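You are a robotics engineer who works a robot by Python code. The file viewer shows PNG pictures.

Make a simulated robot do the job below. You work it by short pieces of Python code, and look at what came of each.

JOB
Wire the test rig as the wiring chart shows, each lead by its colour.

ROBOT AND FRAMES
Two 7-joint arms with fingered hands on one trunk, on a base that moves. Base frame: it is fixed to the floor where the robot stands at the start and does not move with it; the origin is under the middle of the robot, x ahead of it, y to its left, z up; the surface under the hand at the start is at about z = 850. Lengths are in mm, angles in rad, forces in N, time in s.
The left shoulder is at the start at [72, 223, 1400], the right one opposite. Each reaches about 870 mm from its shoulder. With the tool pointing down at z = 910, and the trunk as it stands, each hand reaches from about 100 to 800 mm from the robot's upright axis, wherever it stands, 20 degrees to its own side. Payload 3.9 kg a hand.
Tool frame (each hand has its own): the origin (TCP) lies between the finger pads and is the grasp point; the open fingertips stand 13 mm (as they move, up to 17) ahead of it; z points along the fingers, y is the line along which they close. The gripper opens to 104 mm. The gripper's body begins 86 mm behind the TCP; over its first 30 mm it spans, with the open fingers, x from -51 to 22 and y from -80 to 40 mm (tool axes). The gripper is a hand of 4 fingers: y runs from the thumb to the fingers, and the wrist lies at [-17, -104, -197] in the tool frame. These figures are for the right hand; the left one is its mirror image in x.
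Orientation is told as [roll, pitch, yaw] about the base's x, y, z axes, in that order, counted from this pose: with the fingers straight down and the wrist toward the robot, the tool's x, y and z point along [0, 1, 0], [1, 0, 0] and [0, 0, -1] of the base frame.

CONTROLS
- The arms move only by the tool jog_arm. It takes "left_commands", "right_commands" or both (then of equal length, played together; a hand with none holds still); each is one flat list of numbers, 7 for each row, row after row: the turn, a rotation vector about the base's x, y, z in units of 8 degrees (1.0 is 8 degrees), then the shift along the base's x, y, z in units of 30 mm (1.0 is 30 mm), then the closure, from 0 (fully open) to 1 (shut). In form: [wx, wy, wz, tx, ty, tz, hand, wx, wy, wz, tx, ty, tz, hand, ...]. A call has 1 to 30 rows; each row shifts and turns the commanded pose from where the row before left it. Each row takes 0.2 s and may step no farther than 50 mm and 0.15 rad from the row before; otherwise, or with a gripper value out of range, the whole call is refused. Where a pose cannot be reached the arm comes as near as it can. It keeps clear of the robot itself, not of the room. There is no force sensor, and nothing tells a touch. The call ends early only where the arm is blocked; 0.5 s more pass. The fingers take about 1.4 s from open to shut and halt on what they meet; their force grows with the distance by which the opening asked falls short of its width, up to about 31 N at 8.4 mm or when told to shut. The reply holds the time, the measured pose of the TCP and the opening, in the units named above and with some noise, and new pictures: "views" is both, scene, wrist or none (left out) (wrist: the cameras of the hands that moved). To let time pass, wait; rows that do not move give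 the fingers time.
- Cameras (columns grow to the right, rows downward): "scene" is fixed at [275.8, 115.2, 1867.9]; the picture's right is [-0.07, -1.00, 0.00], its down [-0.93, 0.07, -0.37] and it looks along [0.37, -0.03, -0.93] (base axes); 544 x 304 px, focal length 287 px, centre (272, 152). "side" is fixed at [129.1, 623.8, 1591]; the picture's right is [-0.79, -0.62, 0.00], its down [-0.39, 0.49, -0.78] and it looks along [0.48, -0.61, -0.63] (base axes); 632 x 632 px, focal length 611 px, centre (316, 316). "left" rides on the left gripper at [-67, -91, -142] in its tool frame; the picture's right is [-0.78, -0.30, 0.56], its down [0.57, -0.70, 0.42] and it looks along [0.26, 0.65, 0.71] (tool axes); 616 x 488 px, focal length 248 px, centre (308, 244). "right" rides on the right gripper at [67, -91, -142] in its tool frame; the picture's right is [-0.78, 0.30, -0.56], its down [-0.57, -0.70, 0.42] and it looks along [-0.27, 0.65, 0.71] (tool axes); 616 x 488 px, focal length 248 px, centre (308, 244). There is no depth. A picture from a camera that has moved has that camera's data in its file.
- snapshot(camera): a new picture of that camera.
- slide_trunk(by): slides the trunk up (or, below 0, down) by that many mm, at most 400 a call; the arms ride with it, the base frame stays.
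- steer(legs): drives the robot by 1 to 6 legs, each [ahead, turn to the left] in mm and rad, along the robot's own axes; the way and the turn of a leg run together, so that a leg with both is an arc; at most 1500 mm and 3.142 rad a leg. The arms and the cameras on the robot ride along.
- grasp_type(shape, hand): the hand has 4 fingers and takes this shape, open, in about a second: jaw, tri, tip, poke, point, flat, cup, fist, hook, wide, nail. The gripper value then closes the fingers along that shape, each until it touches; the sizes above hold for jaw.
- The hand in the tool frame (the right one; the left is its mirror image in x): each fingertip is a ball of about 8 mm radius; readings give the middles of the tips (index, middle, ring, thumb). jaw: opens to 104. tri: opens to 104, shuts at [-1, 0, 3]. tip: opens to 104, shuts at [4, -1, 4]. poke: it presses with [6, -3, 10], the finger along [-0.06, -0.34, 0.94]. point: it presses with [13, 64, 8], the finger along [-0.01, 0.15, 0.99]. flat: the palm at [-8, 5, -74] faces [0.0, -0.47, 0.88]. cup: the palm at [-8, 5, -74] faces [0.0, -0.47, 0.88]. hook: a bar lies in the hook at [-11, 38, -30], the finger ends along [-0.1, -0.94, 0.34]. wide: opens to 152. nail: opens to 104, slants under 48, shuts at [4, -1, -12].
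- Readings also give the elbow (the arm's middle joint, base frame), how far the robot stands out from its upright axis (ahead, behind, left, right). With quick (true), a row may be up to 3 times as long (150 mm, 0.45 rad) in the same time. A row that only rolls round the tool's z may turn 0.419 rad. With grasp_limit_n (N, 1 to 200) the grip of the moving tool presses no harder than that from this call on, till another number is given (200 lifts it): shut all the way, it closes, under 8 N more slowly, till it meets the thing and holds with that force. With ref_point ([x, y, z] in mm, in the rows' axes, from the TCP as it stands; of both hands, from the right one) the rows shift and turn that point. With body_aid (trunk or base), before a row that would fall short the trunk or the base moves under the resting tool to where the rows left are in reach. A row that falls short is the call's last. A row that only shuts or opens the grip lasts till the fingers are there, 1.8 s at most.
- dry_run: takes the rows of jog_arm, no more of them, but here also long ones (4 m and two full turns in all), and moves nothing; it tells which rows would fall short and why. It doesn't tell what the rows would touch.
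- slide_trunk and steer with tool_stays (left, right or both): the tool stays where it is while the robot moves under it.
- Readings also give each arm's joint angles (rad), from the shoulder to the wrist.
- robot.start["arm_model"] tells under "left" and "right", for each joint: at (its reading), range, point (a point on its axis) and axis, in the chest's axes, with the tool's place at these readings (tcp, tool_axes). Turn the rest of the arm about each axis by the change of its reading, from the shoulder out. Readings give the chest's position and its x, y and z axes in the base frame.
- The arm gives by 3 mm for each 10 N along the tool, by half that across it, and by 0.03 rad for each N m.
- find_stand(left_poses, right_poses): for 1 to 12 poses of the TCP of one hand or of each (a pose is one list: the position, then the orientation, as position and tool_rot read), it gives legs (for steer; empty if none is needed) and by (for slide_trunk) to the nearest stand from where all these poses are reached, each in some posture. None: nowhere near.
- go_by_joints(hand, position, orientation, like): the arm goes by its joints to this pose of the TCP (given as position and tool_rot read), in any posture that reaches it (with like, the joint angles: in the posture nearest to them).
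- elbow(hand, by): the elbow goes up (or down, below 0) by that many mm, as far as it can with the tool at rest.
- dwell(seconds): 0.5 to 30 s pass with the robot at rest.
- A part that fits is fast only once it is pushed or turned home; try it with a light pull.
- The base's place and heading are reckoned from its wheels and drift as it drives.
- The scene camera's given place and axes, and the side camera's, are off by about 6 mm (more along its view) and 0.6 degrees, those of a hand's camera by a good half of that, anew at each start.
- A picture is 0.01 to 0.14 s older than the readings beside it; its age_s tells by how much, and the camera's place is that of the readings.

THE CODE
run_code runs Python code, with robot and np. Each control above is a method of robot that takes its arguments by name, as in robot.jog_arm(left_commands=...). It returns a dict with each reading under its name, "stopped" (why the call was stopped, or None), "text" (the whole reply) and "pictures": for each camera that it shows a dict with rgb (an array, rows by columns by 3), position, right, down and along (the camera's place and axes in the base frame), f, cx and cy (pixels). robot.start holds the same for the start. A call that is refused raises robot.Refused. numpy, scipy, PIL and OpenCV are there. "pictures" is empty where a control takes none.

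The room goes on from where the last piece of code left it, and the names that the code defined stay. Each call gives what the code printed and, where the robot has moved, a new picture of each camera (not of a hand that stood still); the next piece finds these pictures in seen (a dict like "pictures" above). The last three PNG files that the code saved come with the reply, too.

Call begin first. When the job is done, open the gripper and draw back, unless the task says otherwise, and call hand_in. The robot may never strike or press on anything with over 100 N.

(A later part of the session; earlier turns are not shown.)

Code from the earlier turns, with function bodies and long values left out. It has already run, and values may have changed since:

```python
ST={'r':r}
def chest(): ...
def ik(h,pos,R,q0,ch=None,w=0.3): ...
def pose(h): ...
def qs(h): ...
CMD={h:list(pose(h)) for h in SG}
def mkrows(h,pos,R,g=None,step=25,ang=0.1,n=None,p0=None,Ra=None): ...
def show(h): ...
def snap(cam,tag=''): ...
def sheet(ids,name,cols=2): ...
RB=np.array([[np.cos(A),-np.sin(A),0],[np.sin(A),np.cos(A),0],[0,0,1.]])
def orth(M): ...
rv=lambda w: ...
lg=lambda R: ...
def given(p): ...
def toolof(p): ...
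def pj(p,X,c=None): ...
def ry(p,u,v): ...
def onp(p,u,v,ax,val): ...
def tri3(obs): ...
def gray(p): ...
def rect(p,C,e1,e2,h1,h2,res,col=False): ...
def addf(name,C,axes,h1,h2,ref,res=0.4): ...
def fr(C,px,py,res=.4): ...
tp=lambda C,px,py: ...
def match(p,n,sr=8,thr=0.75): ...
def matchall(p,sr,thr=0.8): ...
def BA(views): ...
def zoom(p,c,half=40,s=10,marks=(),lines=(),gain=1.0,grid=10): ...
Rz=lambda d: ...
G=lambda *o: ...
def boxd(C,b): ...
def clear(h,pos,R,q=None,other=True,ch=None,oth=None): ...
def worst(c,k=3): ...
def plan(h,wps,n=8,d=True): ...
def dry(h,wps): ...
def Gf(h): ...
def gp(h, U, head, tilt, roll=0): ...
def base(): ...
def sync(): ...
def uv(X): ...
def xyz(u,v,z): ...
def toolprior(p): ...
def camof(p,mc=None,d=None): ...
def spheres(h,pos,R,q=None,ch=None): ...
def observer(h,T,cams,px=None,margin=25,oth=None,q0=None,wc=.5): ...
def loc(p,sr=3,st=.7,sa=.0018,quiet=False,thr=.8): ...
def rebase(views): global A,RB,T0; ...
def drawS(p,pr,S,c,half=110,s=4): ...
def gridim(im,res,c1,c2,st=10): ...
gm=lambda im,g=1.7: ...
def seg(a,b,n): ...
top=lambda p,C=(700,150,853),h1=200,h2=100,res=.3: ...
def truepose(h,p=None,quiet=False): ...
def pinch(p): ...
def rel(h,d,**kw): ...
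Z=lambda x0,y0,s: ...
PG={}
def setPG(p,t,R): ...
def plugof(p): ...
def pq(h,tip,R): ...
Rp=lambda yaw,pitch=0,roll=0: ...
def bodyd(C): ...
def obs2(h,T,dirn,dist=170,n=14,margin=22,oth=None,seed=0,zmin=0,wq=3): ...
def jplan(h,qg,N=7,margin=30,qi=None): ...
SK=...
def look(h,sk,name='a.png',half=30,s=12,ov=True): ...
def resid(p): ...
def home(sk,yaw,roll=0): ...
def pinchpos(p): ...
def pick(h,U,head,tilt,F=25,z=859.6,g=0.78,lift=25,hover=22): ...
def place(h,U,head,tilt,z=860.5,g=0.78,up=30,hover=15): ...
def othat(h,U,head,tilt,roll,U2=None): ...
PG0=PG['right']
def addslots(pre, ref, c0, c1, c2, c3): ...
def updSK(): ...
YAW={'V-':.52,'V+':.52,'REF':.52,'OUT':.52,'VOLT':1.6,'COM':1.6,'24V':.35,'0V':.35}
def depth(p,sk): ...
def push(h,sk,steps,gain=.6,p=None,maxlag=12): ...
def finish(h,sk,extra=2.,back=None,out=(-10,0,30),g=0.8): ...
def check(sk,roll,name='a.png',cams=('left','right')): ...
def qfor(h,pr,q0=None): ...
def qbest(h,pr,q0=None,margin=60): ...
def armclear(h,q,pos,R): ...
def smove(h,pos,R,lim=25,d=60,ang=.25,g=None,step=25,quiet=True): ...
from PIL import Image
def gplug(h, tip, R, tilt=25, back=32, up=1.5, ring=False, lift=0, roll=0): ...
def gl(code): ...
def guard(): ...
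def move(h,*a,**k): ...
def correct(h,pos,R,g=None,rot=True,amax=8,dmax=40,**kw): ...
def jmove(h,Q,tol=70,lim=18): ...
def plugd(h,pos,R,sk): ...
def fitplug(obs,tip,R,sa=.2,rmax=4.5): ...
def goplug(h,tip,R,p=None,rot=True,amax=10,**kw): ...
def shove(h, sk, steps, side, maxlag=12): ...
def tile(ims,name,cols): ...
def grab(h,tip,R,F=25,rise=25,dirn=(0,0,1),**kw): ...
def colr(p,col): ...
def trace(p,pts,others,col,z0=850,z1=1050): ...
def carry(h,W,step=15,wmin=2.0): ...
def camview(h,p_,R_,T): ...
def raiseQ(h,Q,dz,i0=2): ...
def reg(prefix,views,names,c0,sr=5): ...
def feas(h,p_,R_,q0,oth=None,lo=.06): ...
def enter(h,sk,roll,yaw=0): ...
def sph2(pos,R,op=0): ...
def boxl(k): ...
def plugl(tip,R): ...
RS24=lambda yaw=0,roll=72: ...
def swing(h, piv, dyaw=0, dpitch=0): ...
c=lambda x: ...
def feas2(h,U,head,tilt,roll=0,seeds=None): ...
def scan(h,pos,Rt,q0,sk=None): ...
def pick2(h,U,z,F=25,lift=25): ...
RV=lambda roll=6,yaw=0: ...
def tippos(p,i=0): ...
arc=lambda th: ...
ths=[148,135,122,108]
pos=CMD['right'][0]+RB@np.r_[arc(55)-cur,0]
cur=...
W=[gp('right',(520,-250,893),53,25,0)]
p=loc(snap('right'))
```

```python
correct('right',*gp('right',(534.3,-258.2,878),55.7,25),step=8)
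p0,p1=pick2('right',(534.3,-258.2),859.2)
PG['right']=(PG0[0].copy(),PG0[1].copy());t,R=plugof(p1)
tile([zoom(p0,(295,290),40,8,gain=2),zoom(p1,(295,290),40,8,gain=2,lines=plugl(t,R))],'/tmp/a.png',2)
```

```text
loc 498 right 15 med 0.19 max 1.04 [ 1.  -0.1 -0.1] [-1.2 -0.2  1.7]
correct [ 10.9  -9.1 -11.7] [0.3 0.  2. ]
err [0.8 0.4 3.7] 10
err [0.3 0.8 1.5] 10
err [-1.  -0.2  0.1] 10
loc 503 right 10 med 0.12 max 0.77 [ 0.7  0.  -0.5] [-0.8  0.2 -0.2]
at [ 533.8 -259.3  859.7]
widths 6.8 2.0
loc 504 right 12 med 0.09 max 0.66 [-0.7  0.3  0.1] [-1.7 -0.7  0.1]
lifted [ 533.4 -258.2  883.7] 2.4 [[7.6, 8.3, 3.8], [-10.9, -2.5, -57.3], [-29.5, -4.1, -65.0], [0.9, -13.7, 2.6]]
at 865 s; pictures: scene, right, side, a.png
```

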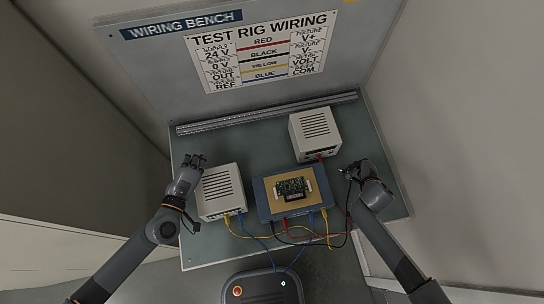

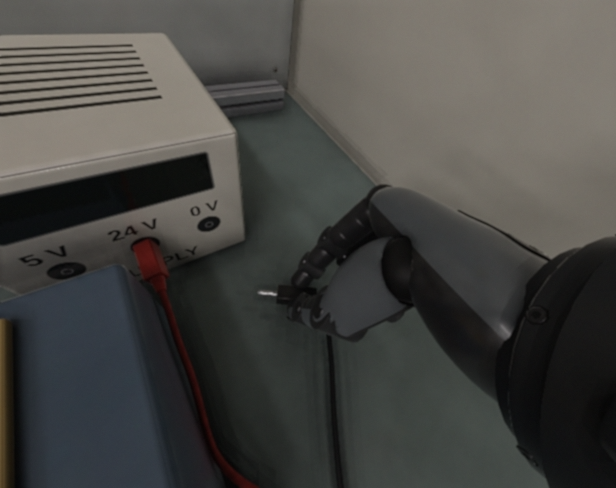

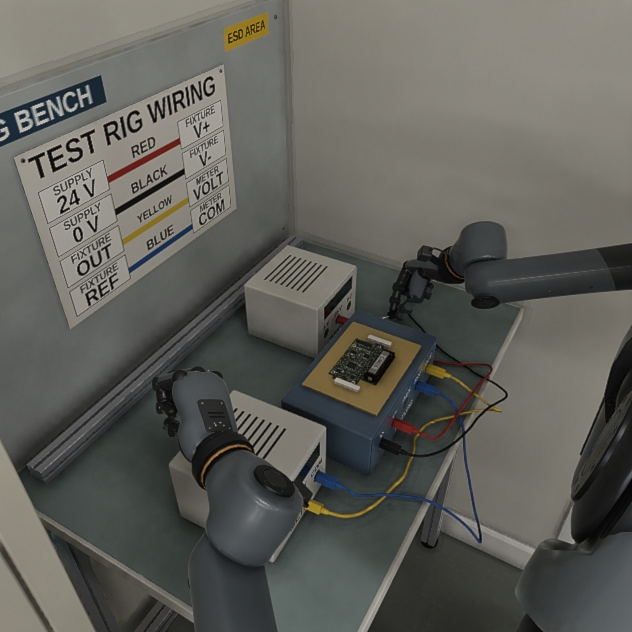

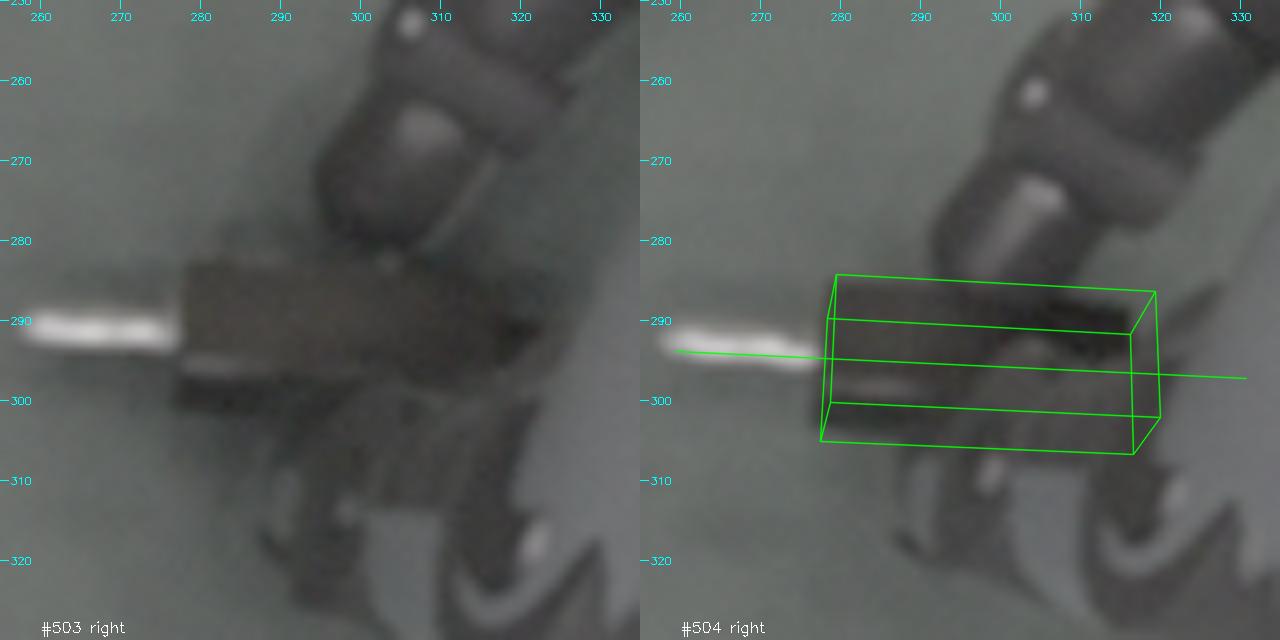

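```python
R0V=lambda roll=15,yaw=0:Rp(YAW['0V']+yaw,0,roll)
for ro in(0,8,15,22,30):
    out=[]
    for d_ in(-20,17):
        pos,Rt=pq('right',SK['0V']+[d_,0,0],R0V(ro));out.append(scan('right',pos,Rt,[0.3,0.3,-0.3,1.3,0.1,-1.7,2.3])[1])
    print(ro,out,plugd('right',pos,Rt,'24V'))
```

```text
0 ["e0 lim0.44(q6) [(12.4, 'fix', 16), (37.6, 'pcb', 35), (41.0, 'table', 0)] body 98", "e0 lim0.47(q6) [(4.8, 'sup', 1), (15.9, 'fix', 16), (37.5, 'pcb', 35)] body 93"] (16.1, 11)
8 ["e0 lim0.47(q6) [(19.7, 'fix', 15), (37.9, 'table', 0), (41.8, 'sup', 1)] body 97", "e0 lim0.49(q6) [(4.8, 'sup', 1), (23.5, 'fix', 15), (37.9, 'table', 0)] body 93"] (19.0, 11)
15 ["e0 lim0.48(q6) [(25.9, 'fix', 14), (35.1, 'table', 0), (41.8, 'sup', 1)] body 96", "e0 lim0.50(q6) [(4.8, 'sup', 1), (29.5, 'fix', 15), (35.1, 'table', 0)] body 93"] (20.4, 1)
22 ["e0 lim0.48(q6) [(30.5, 'fix', 12), (32.2, 'table', 0), (41.8, 'sup', 1)] body 95", "e0 lim0.50(q6) [(4.8, 'sup', 1), (32.2, 'table', 0), (35.0, 'fix', 14)] body 93"] (22.0, 1)
30 ["e0 lim0.47(q6) [(28.6, 'table', 1), (34.3, 'fix', 1), (41.8, 'sup', 1)] body 93", "e0 lim0.49(q6) [(4.8, 'sup', 1), (28.6, 'table', 1), (39.8, 'fix', 12)] body 92"] (23.8, 1)
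at 865 s; pictures: none, as the robot has not moved
```

```python
W=[gp('right',(540,-250,900),30,25,5),pq('right',SK['0V']+[-28,-4,5],R0V(12))]
plan('right',W)
carry('right',W,step=10)
S1=spheres('right',*CMD['right'],qs('right'))
pos,Rt=pq('right',SK['0V']+[18,4,0],R0V(12));S2=spheres('right',pos,Rt,ik('right',pos,Rt,qs('right'))[0])
oth0=(np.vstack([S1[0],S2[0]]),np.r_[S1[1],S2[1]])
O3=obs2('left',SK['0V']+[-8,0,0],(-.22,1,.5),dist=250,oth=oth0,zmin=990,n=12,margin=26)
```

```text
right q [-0.15, 0.64, -0.31, 1.78, 0.02, -1.11, 1.9] e 0.0 elb [  82.5 -221.4 1135.1] min clear [(30.1, 'table', 0), (51.6, 'fix', 15), (59.9, 'sup', 0)]
right q [0.03, 0.39, -0.24, 1.67, -0.01, -1.55, 2.27] e 0.0 elb [ 143.2 -163.7 1103.9] min clear [(27.9, 'fix', 14), (39.6, 'table', 0), (49.8, 'sup', 1)]
every row is in reach
w 3.4 index [6.8, 7.3, 4.2] thumb [0.5, -13.5, 3.7]
w 3.2 index [6.8, 7.3, 4.2] thumb [1.5, -13.1, 2.0]
right uvz [ 553.3 -224.6  899.3] err [ 3.3  2.2 -4.1] rot err [-0.3  0.1  0.8] w 3.2 elb [ 146.5 -160.1 1101.8] q [0.042, 0.38, -0.241, 1.649, -0.023, -1.538, 2.253] stop None
0 cost 18 cam [ 537.    5. 1020.] px [506.  87.] tcp [705. -57. 990.] toolz [ 0.7 -0.1 -0.7] q [0.79, 0.11, -1.18, 0.95, -0.68, -0.33, 1.0] [(27.0, 'sup', 0), (39.9, 'pcb', 38), (60.9, 'fix', 38)]
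1 cost 23 cam [ 522.   38. 1007.] px [504.  86.] tcp [ 663.  -64. 1058.] toolz [ 0.9 -0.3 -0.3] q [0.72, 0.26, -1.11, 1.15, -1.77, -0.3, 1.52] [(27.1, 'pcb', 38), (27.6, 'arm', 10), (48.0, 'cab', 40)]
2 cost 26 cam [ 515.   27. 1012.] px [504.  85.] tcp [ 667.  -64. 1051.] toolz [ 0.9 -0.2 -0.4] q [0.46, 0.04, -0.67, 1.2, -2.44, 0.01, 1.76] [(26.0, 'arm', 10), (32.1, 'pcb', 38), (53.1, 'fix', 38)]
3 cost 82 cam [ 495.   86. 1007.] px [445.  91.] tcp [ 587.  -47. 1088.] toolz [ 0.9 -0.4  0.1] q [0.6, 0.4, -1.14, 1.44, -1.98, -0.33, 1.09] [(25.8, 'arm', 6), (25.9, 'met', 38), (43.3, 'pcb', 38)]
at 871 s; pictures: scene, right, side
```

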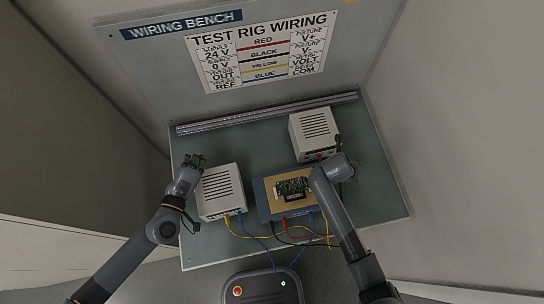

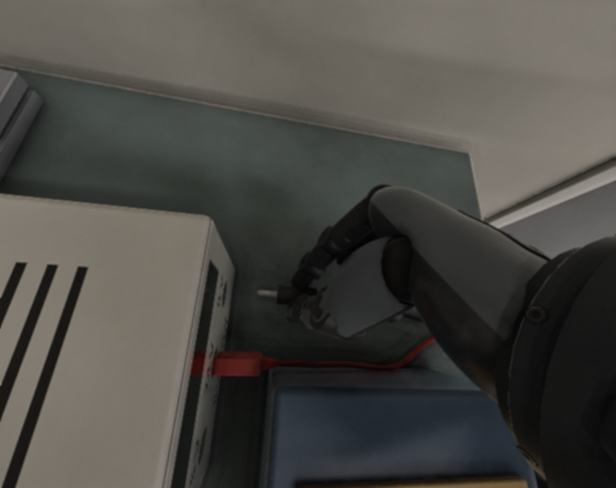

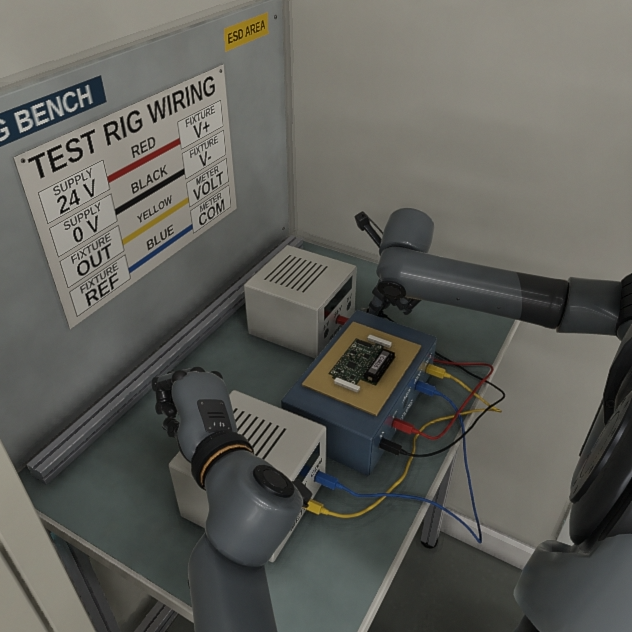

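```python
Q6=jplan('left',O3[1][2].copy(),N=5,margin=35)
for d_ in((0,0,0),(15,0,0),(20,5,5)):
    pos=O3[1][0]+RB@np.array(d_,float);q_,e=ik('left',pos,O3[1][1],O3[1][2]);print(d_,round(e,1),worst(clear('left',pos,O3[1][1],q_,oth=oth0)))
```

```text
[ 656.  186. 1045.] elb [ 253.  554. 1155.] [(34.6, 'met', 38), (52.6, 'cab', 42)]
  [ 670.  135. 1055.] elb [ 282.  523. 1148.] [(34.7, 'met', 38), (50.2, 'cab', 41)]
  [ 677.   82. 1063.] elb [ 308.  491. 1147.] [(35.1, 'met', 38), (39.8, 'cab', 41)]
  [ 677.   29. 1068.] elb [ 331.  458. 1151.] [(33.7, 'met', 38), (40.6, 'cab', 41)]
  [ 672.  -19. 1064.] elb [ 350.  426. 1157.] [(35.6, 'met', 38), (40.2, 'pcb', 38)]
  [ 663.  -64. 1058.] elb [ 365.  394. 1167.] [(27.1, 'pcb', 38), (44.4, 'cab', 40)]
every row is in reach
(0, 0, 0) 0.0 [(27.1, 'pcb', 38), (27.6, 'arm', 10), (48.0, 'cab', 40)]
(15, 0, 0) 0.0 [(27.1, 'pcb', 38), (35.3, 'arm', 10), (41.6, 'cab', 40)]
(20, 5, 5) 0.0 [(32.1, 'pcb', 38), (36.7, 'cab', 40), (41.3, 'arm', 10)]
at 871 s; pictures: scene, side
```

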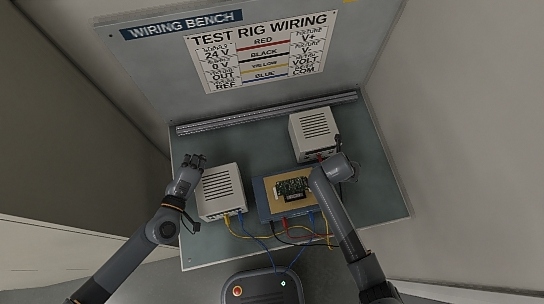

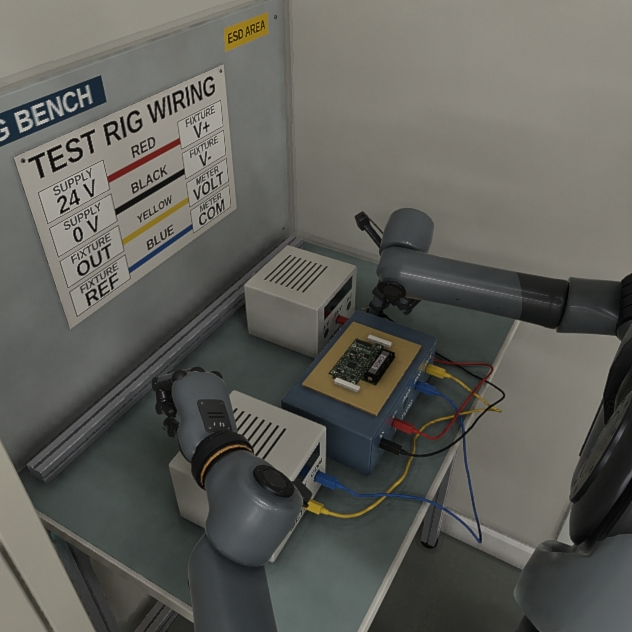

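```python
jmove('left',Q6)
rel('left',(17,2,3),step=10,quiet=True);print(worst(clear('left',*pose('left'),qs('left'),oth=oth0)))
goplug('right',SK['0V']+[-9,0,0],R0V(12))
a,p=look('right','0V','/tmp/a.png',half=30,s=12)
```

```text
left uvz [ 658.8  -68.5 1058.9] err [-1.1 -4.6  0.2] rot err [ 0.4  0.1 -0.2] w 22.0 elb [ 361.9  389.9 1162.9] q [0.707, 0.246, -1.089, 1.155, -1.777, -0.281, 1.489] stop None
[(28.9, 'pcb', 38), (49.9, 'fix', 38), (54.5, 'cab', 40)]
[(33.2, 'pcb', 38), (35.5, 'arm', 10), (43.1, 'cab', 40)]
loc 505 right 2 med 0.05 max 0.05 [0.2 0.  0.1] [-0. -0.  0.]
step [15.2  2.6 -0.3] [-0.2 -0.1 -0.8]
loc 506 left 7 med 0.12 max 1.08 [-0.1  0.2  0.1] [ 0.5 -0.7  0.7]
loc 507 right 3 med 0.04 max 0.06 [-0.5  0.3 -0.2] [-0.1 -0.2  0. ]
tip [ 603.9 -219.9  893.2] tip-socket [-9.3 -0.3  1.1] rpy [11.7  0.2  0.1] w 3.7
at 879 s; pictures: scene, right, left, side, a.png
```

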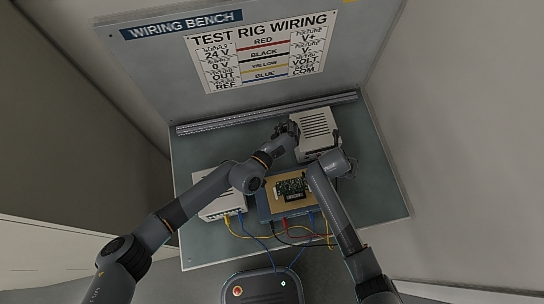

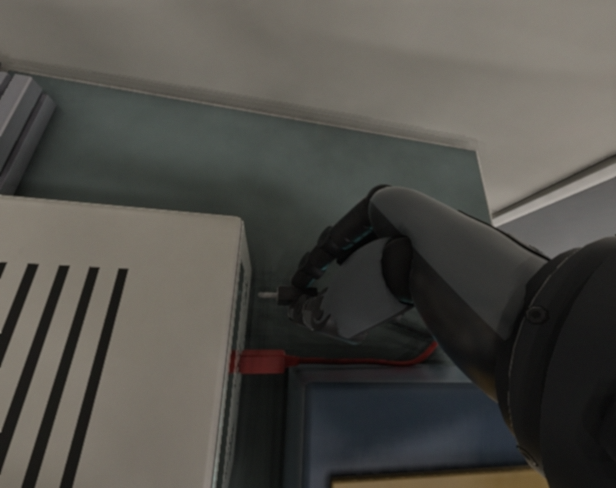

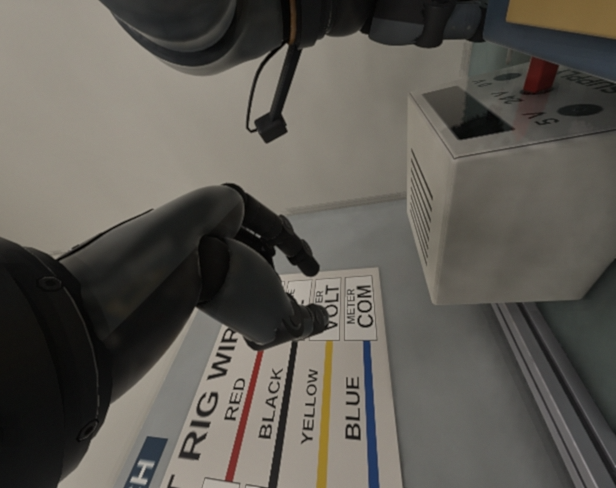

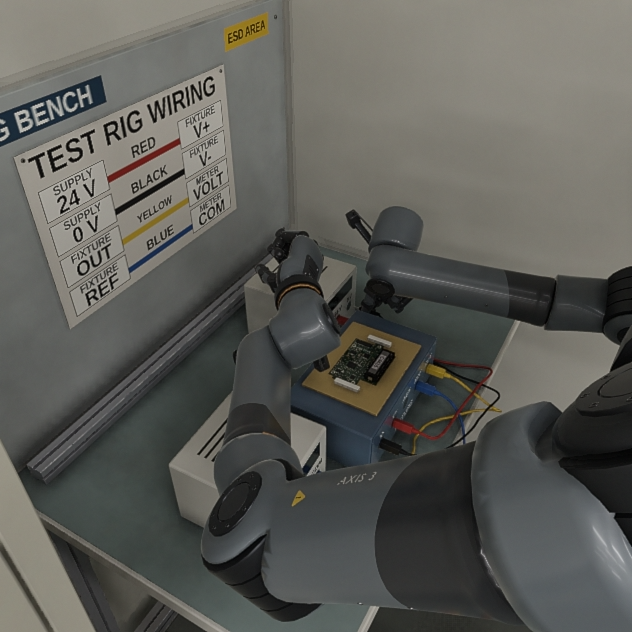

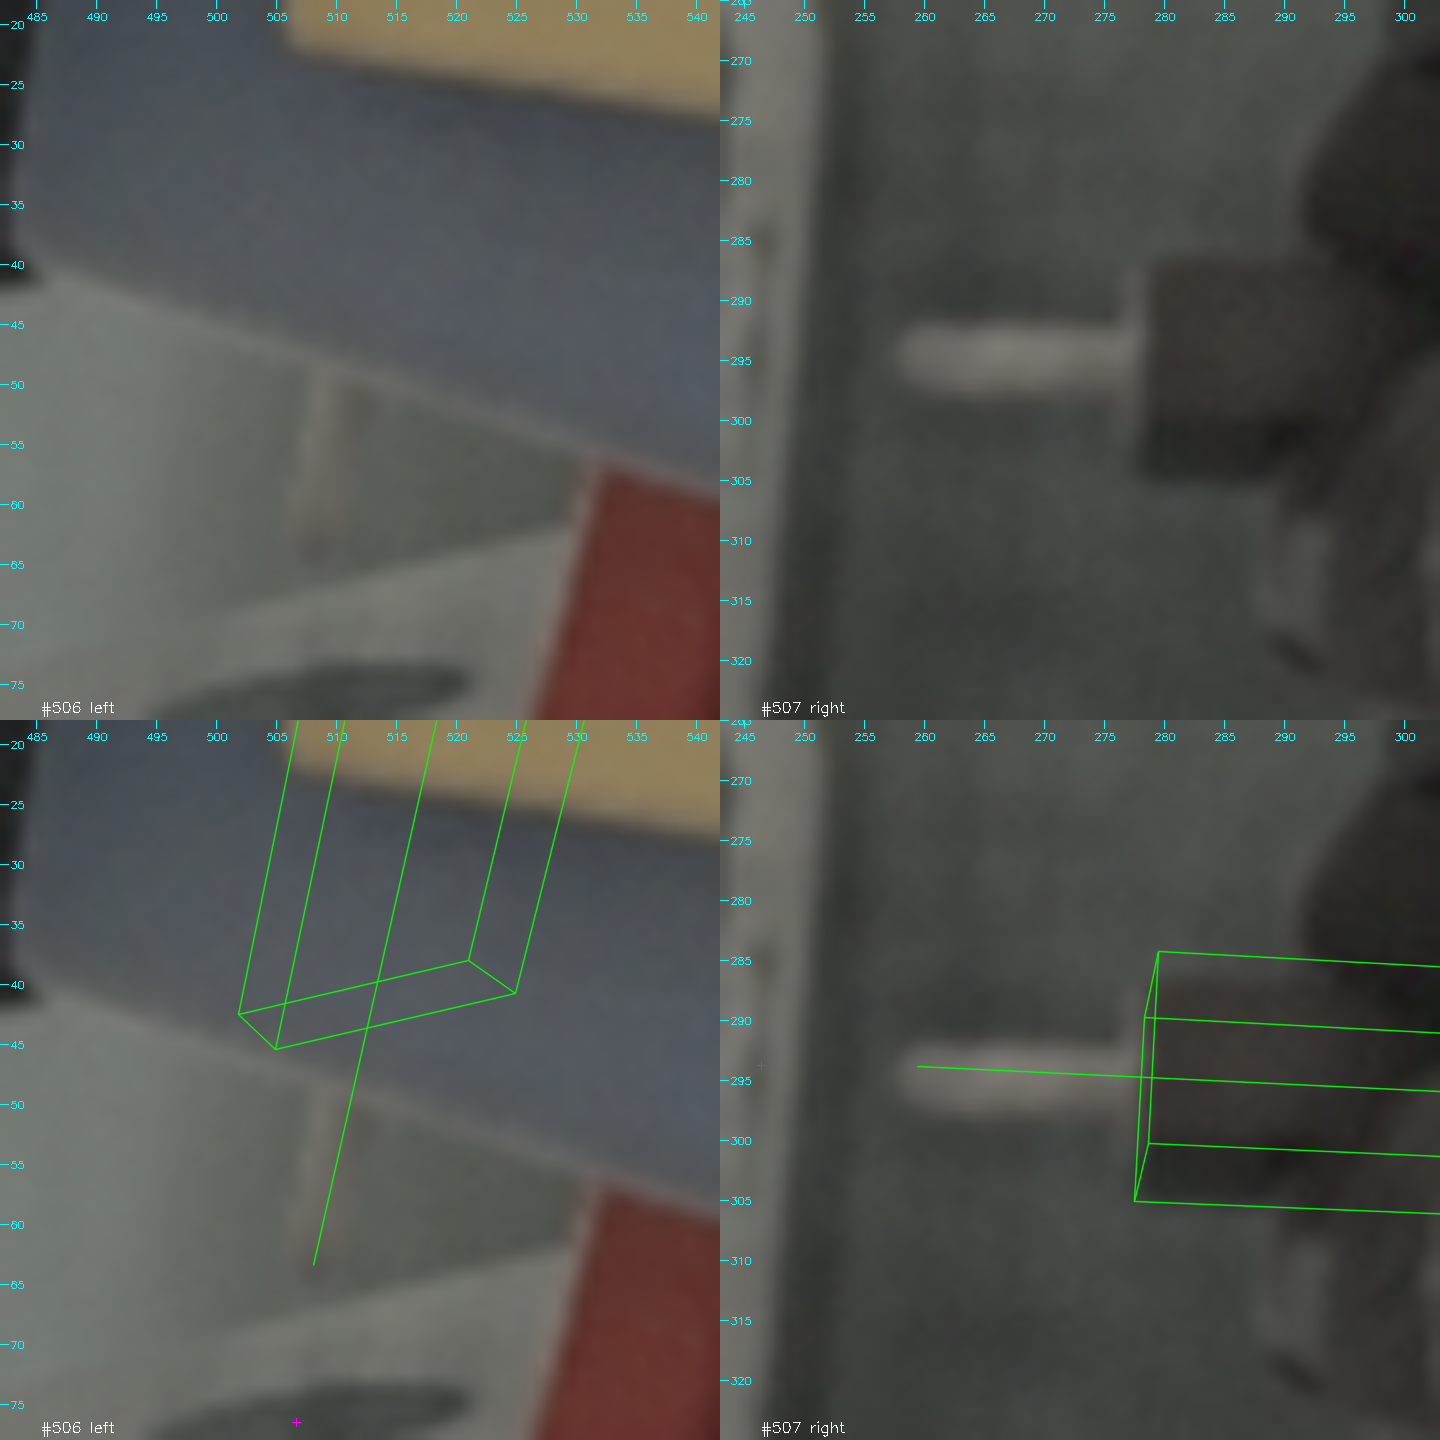

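```python
t,R=plugof(p)
ob=[(a,'axis',510.7,51),(a,'axis',508.5,61.5),(a,'tip',507.7,65),
    (p,'tip',257.5,294.9),(p,'axis',262,294.9),(p,'axis',275,295.1),(p,'frt',278.3,286),(p,'flb',277.3,305.3),(p,'flt',278,300),(p,'lb',288,305.6),(p,'rt',290,286.4)]
t,R=fitplug(ob,t,R,sa=.04);setPG(p,t,R);print(t-SK['0V'],'pinch',R.T@(pinchpos(p)-t))
goplug('right',SK['0V']+[-5,0,0],R0V(12),p=p)
goplug('right',SK['0V']+[-3,0,0],R0V(12),rot=False)
a,p=look('right','0V','/tmp/a.png',half=25,s=14)
Image.fromarray(zoom(p,(265,330),55,8,gain=1.8,lines=plugl(*home('24V',YAW['24V'],74)),marks=[SK['0V'],SK['24V']])).save('/tmp/b.png')
```

```text
plug tip [ 604.9 -219.2  893.5] roll,pitch(down+),yaw [11.6  0.5  0.6] res [[-0.2], [-0.0], [-0.0, 0.5], [1.0, -0.3], [-0.1], [-0.6], [0.1, -0.6], [-0.7, 0.0], [-0.4, 0.8], [-0.2], [0.8]]
[-8.3  0.5  1.4] pinch [-31.5  -2.1   4.7]
step [ 3.3 -0.4 -1.7] [ 0.4 -0.5 -0.2]
loc 508 right 3 med 0.09 max 0.11 [0.  0.7 0.2] [-0.3 -0.2  0.7]
step [1.5 0.3 0.7] [0. 0. 0.]
loc 509 left 7 med 0.11 max 1.02 [-0.1  0.2  0.1] [ 0.3 -0.9  0.7]
loc 510 right 3 med 0.06 max 0.07 [-0.8  0.8 -0.3] [-0.4 -0.2  0.7]
tip [ 609.9 -219.2  892.7] tip-socket [-3.3  0.4  0.5] rpy [11.9 -0.1  0.7] w 3.7
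at 881 s; pictures: scene, right, side, a.png, b.png
```

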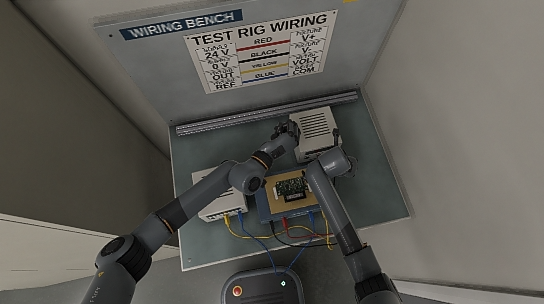

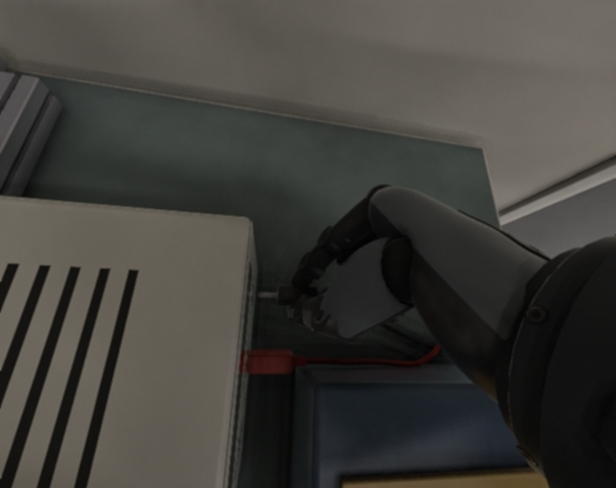

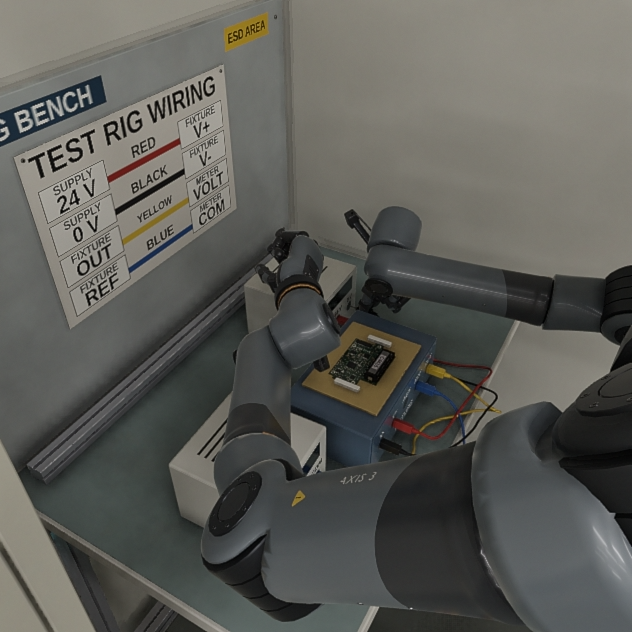

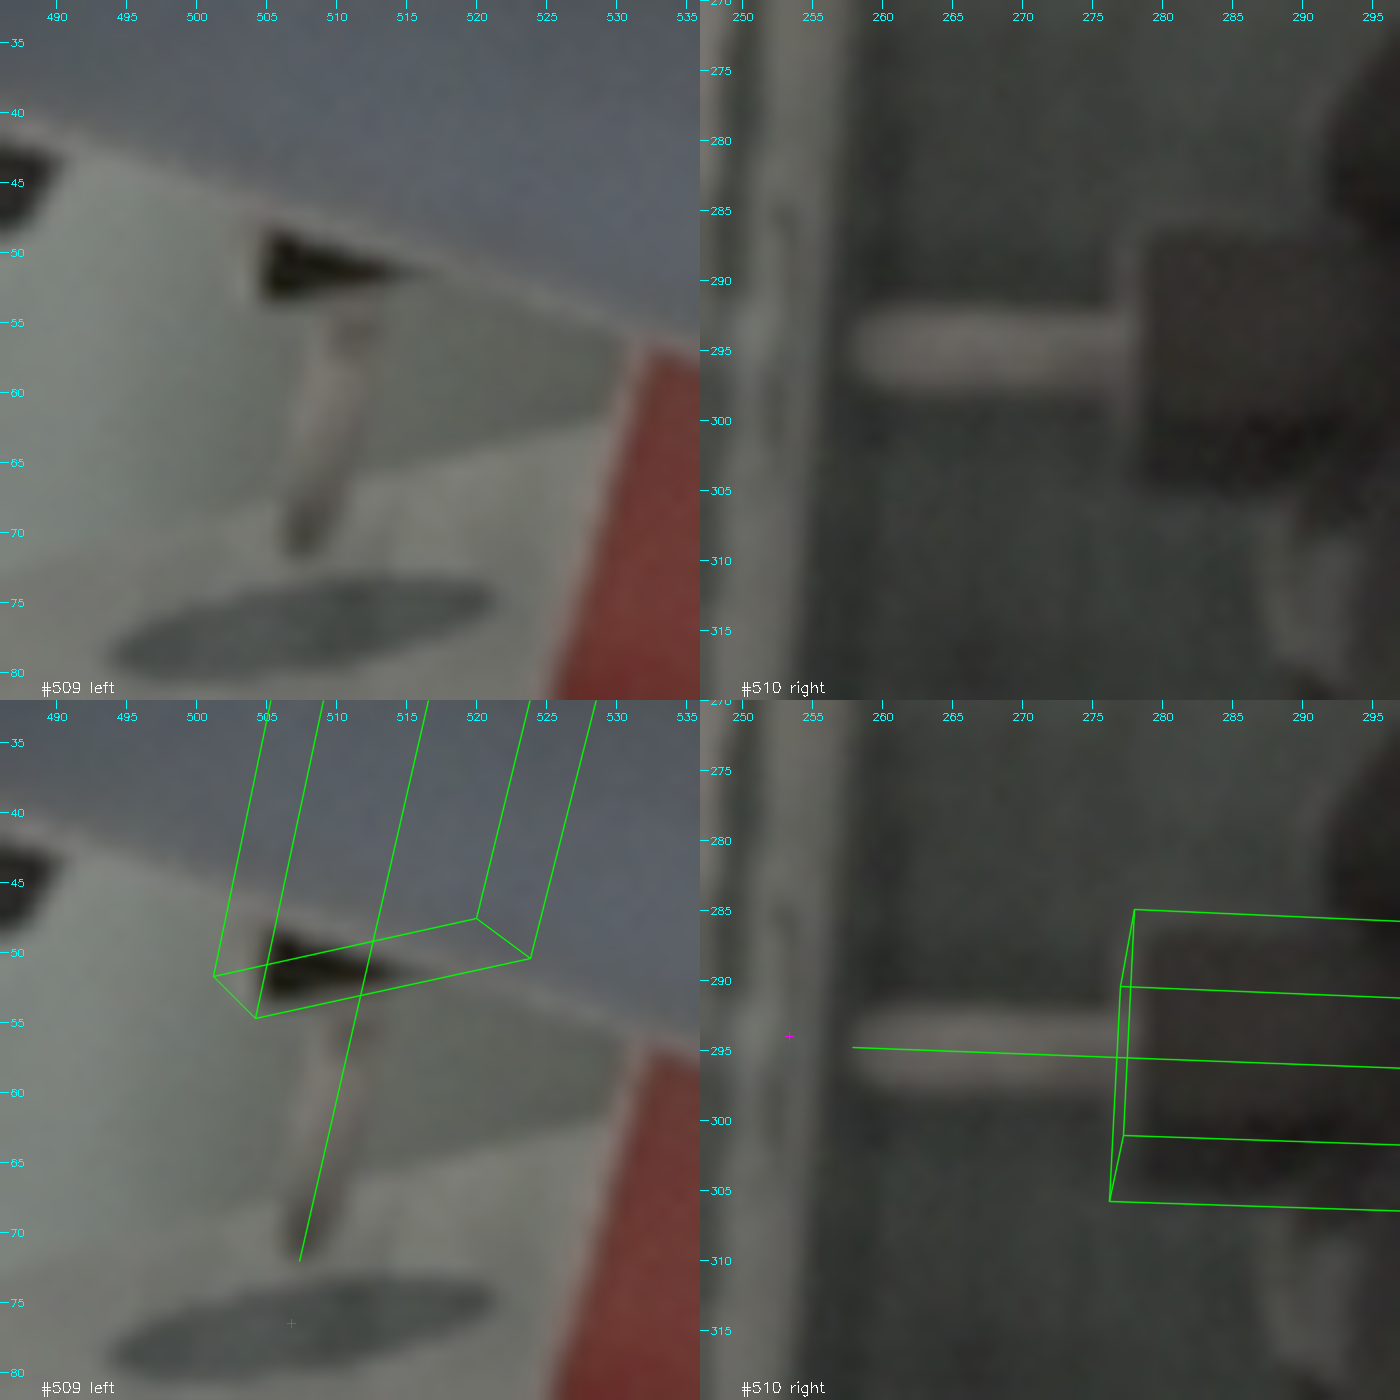

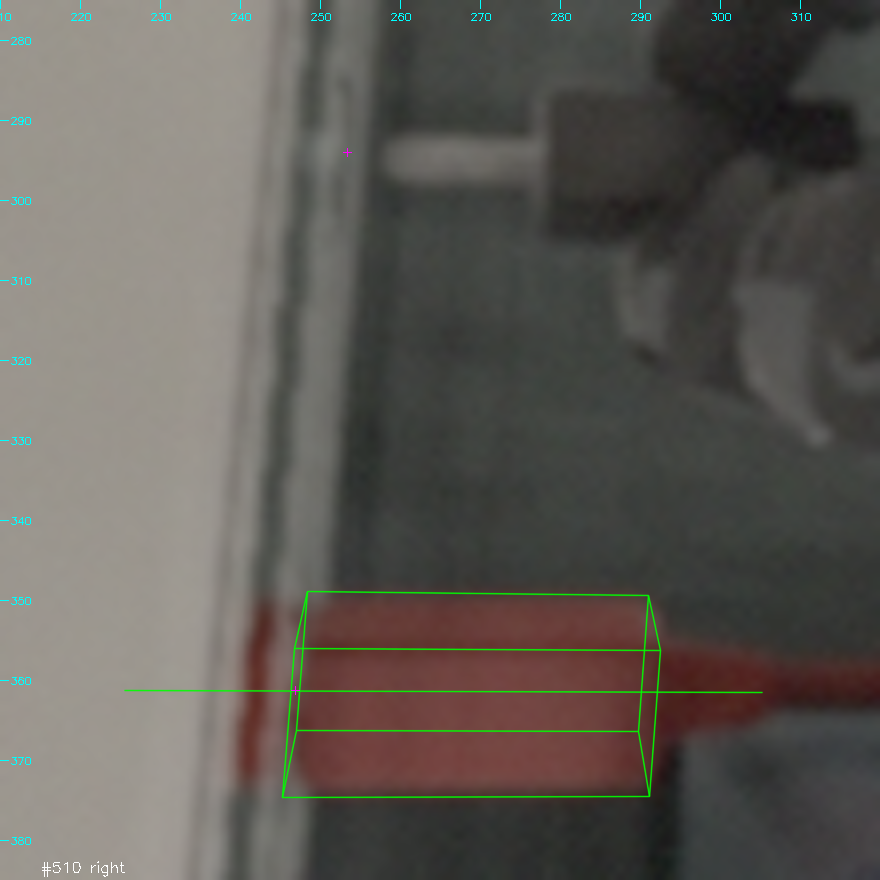

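```python
goplug('right',SK['0V']+[-2.5,0,0],R0V(12,-1),p=p)
enter('right','0V',12,yaw=-1)
a,p=look('right','0V','/tmp/a.png',half=25,s=14)
```

```text
step [ 0.8  0.4 -0.5] [ 0.1  0.1 -1.3]
loc 511 right 3 med 0.05 max 0.08 [ 0.2 -0.2  0.1] [0.1 0.  0.1]
step [ 0.8 -0.4 -0.4] [0. 0. 0.]
loc 512 right 3 med 0.04 max 0.04 [-0.5 -0.   0. ] [ 0.  -0.3  0. ]
step [0.9 0.4 0.2] [0. 0. 0.]
cmd 0.3 hand depth [ 1.  -0.1  0.3] lag -0.8 w 3.7 chest [30.3, 176.9, 1372.0] 3
cmd 3.3 hand depth [2.9 0.2 0. ] lag 0.4 w 3.5 chest [30.6, 175.8, 1371.4] 3
loc 516 left 7 med 0.10 max 0.34 [-0.1  0.1 -0.1] [ 0.1 -0.6  0.7]
loc 517 right 3 med 0.02 max 0.07 [0.9 0.8 0.2] [-0.4  0.4  0.3]
tip [ 616.2 -219.4  892.1] tip-socket [2.9 0.2 0. ] rpy [12.4 -0.1 -0.9] w 3.5
at 883 s; pictures: scene, right, side, a.png
```

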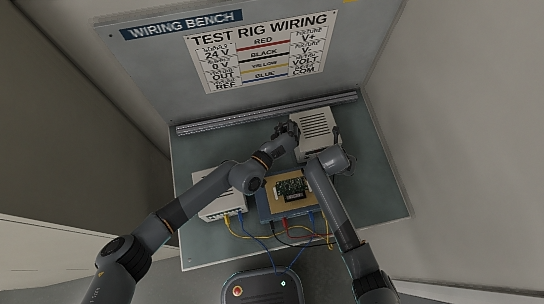

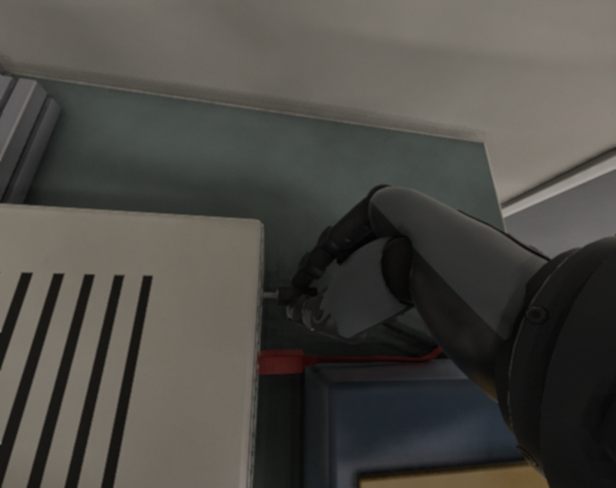

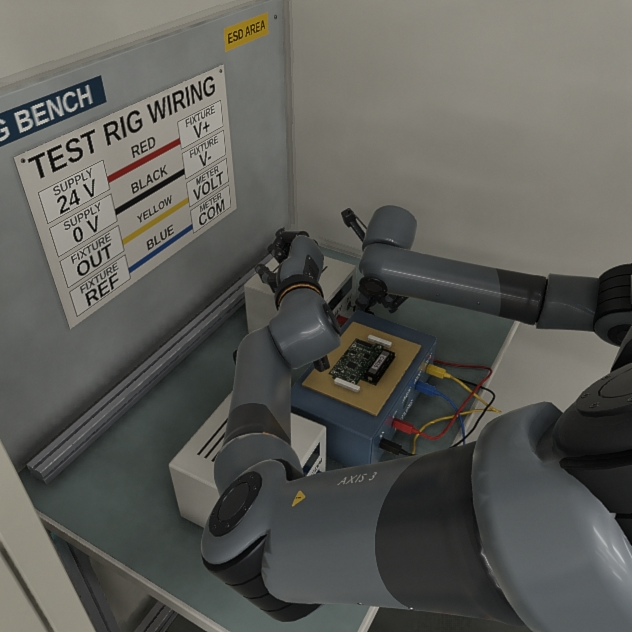

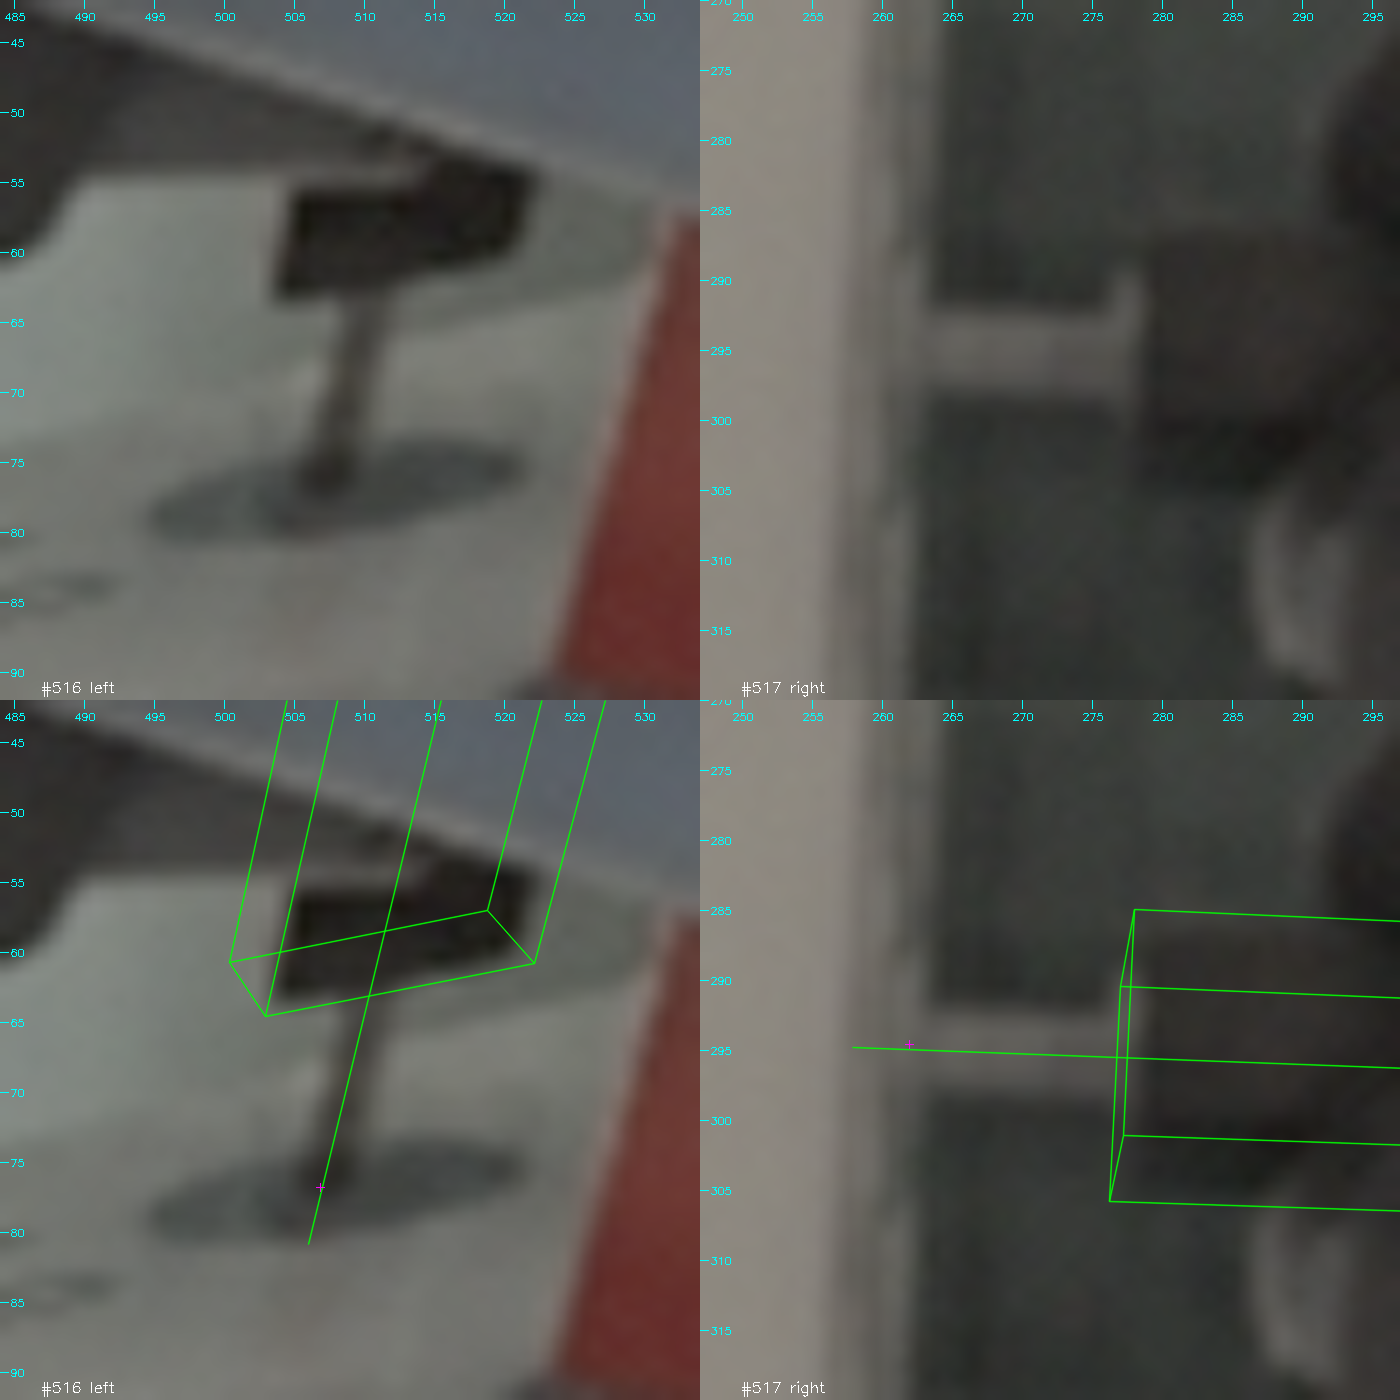

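```python
push('right','0V',[2.5])
move('right',g=1.0,grasp_limit_n=200,n=2,quiet=True);print(ST['r']['right_grip_width'])
shove('right','0V',[3,3,2.5],[(0.3,0),(0.7,0.1),(1,0.2)],maxlag=9)
print(ST['r']['right_grip_width'],worst(clear('right',*pose('right'),qs('right'))))
a,p=look('right','0V','/tmp/a.png',half=25,s=14)
```

```text
cmd 5.8 hand depth [ 4.7 -0.6  0.1] lag 1.1 w 2.7 chest [30.3, 175.8, 1371.4] 3
1.7
cmd 8.8 hand depth [ 6.6 -2.  -0.2] lag 2.2 thumb [-1.6, -11.1, 2.4] index [6.8, 7.3, 4.2] 3
cmd 11.8 hand depth [ 9.1 -1.  -0.6] lag 2.6 thumb [-2.0, -11.6, 3.4] index [6.8, 7.3, 4.2] 4
cmd 14.3 hand depth [10.6 -1.2 -0.3] lag 3.7 thumb [-2.0, -11.6, 3.4] index [6.8, 7.3, 4.2] 4
1.4 [(10.4, 'sup', 1), (25.8, 'fix', 15), (34.6, 'table', 0)]
loc 523 left 7 med 0.09 max 0.42 [ 0.8 -0.3  0.3] [ 0.3 -1.9  0.8]
loc 524 right 4 med 0.07 max 0.10 [-0.5  0.5 -0. ] [-0.2 -0.2  0.8]
tip [ 623.9 -220.8  891.8] tip-socket [10.6 -1.1 -0.3] rpy [12.3  0.1 -1.1] w 1.4
at 887 s; pictures: scene, right, side, a.png
```

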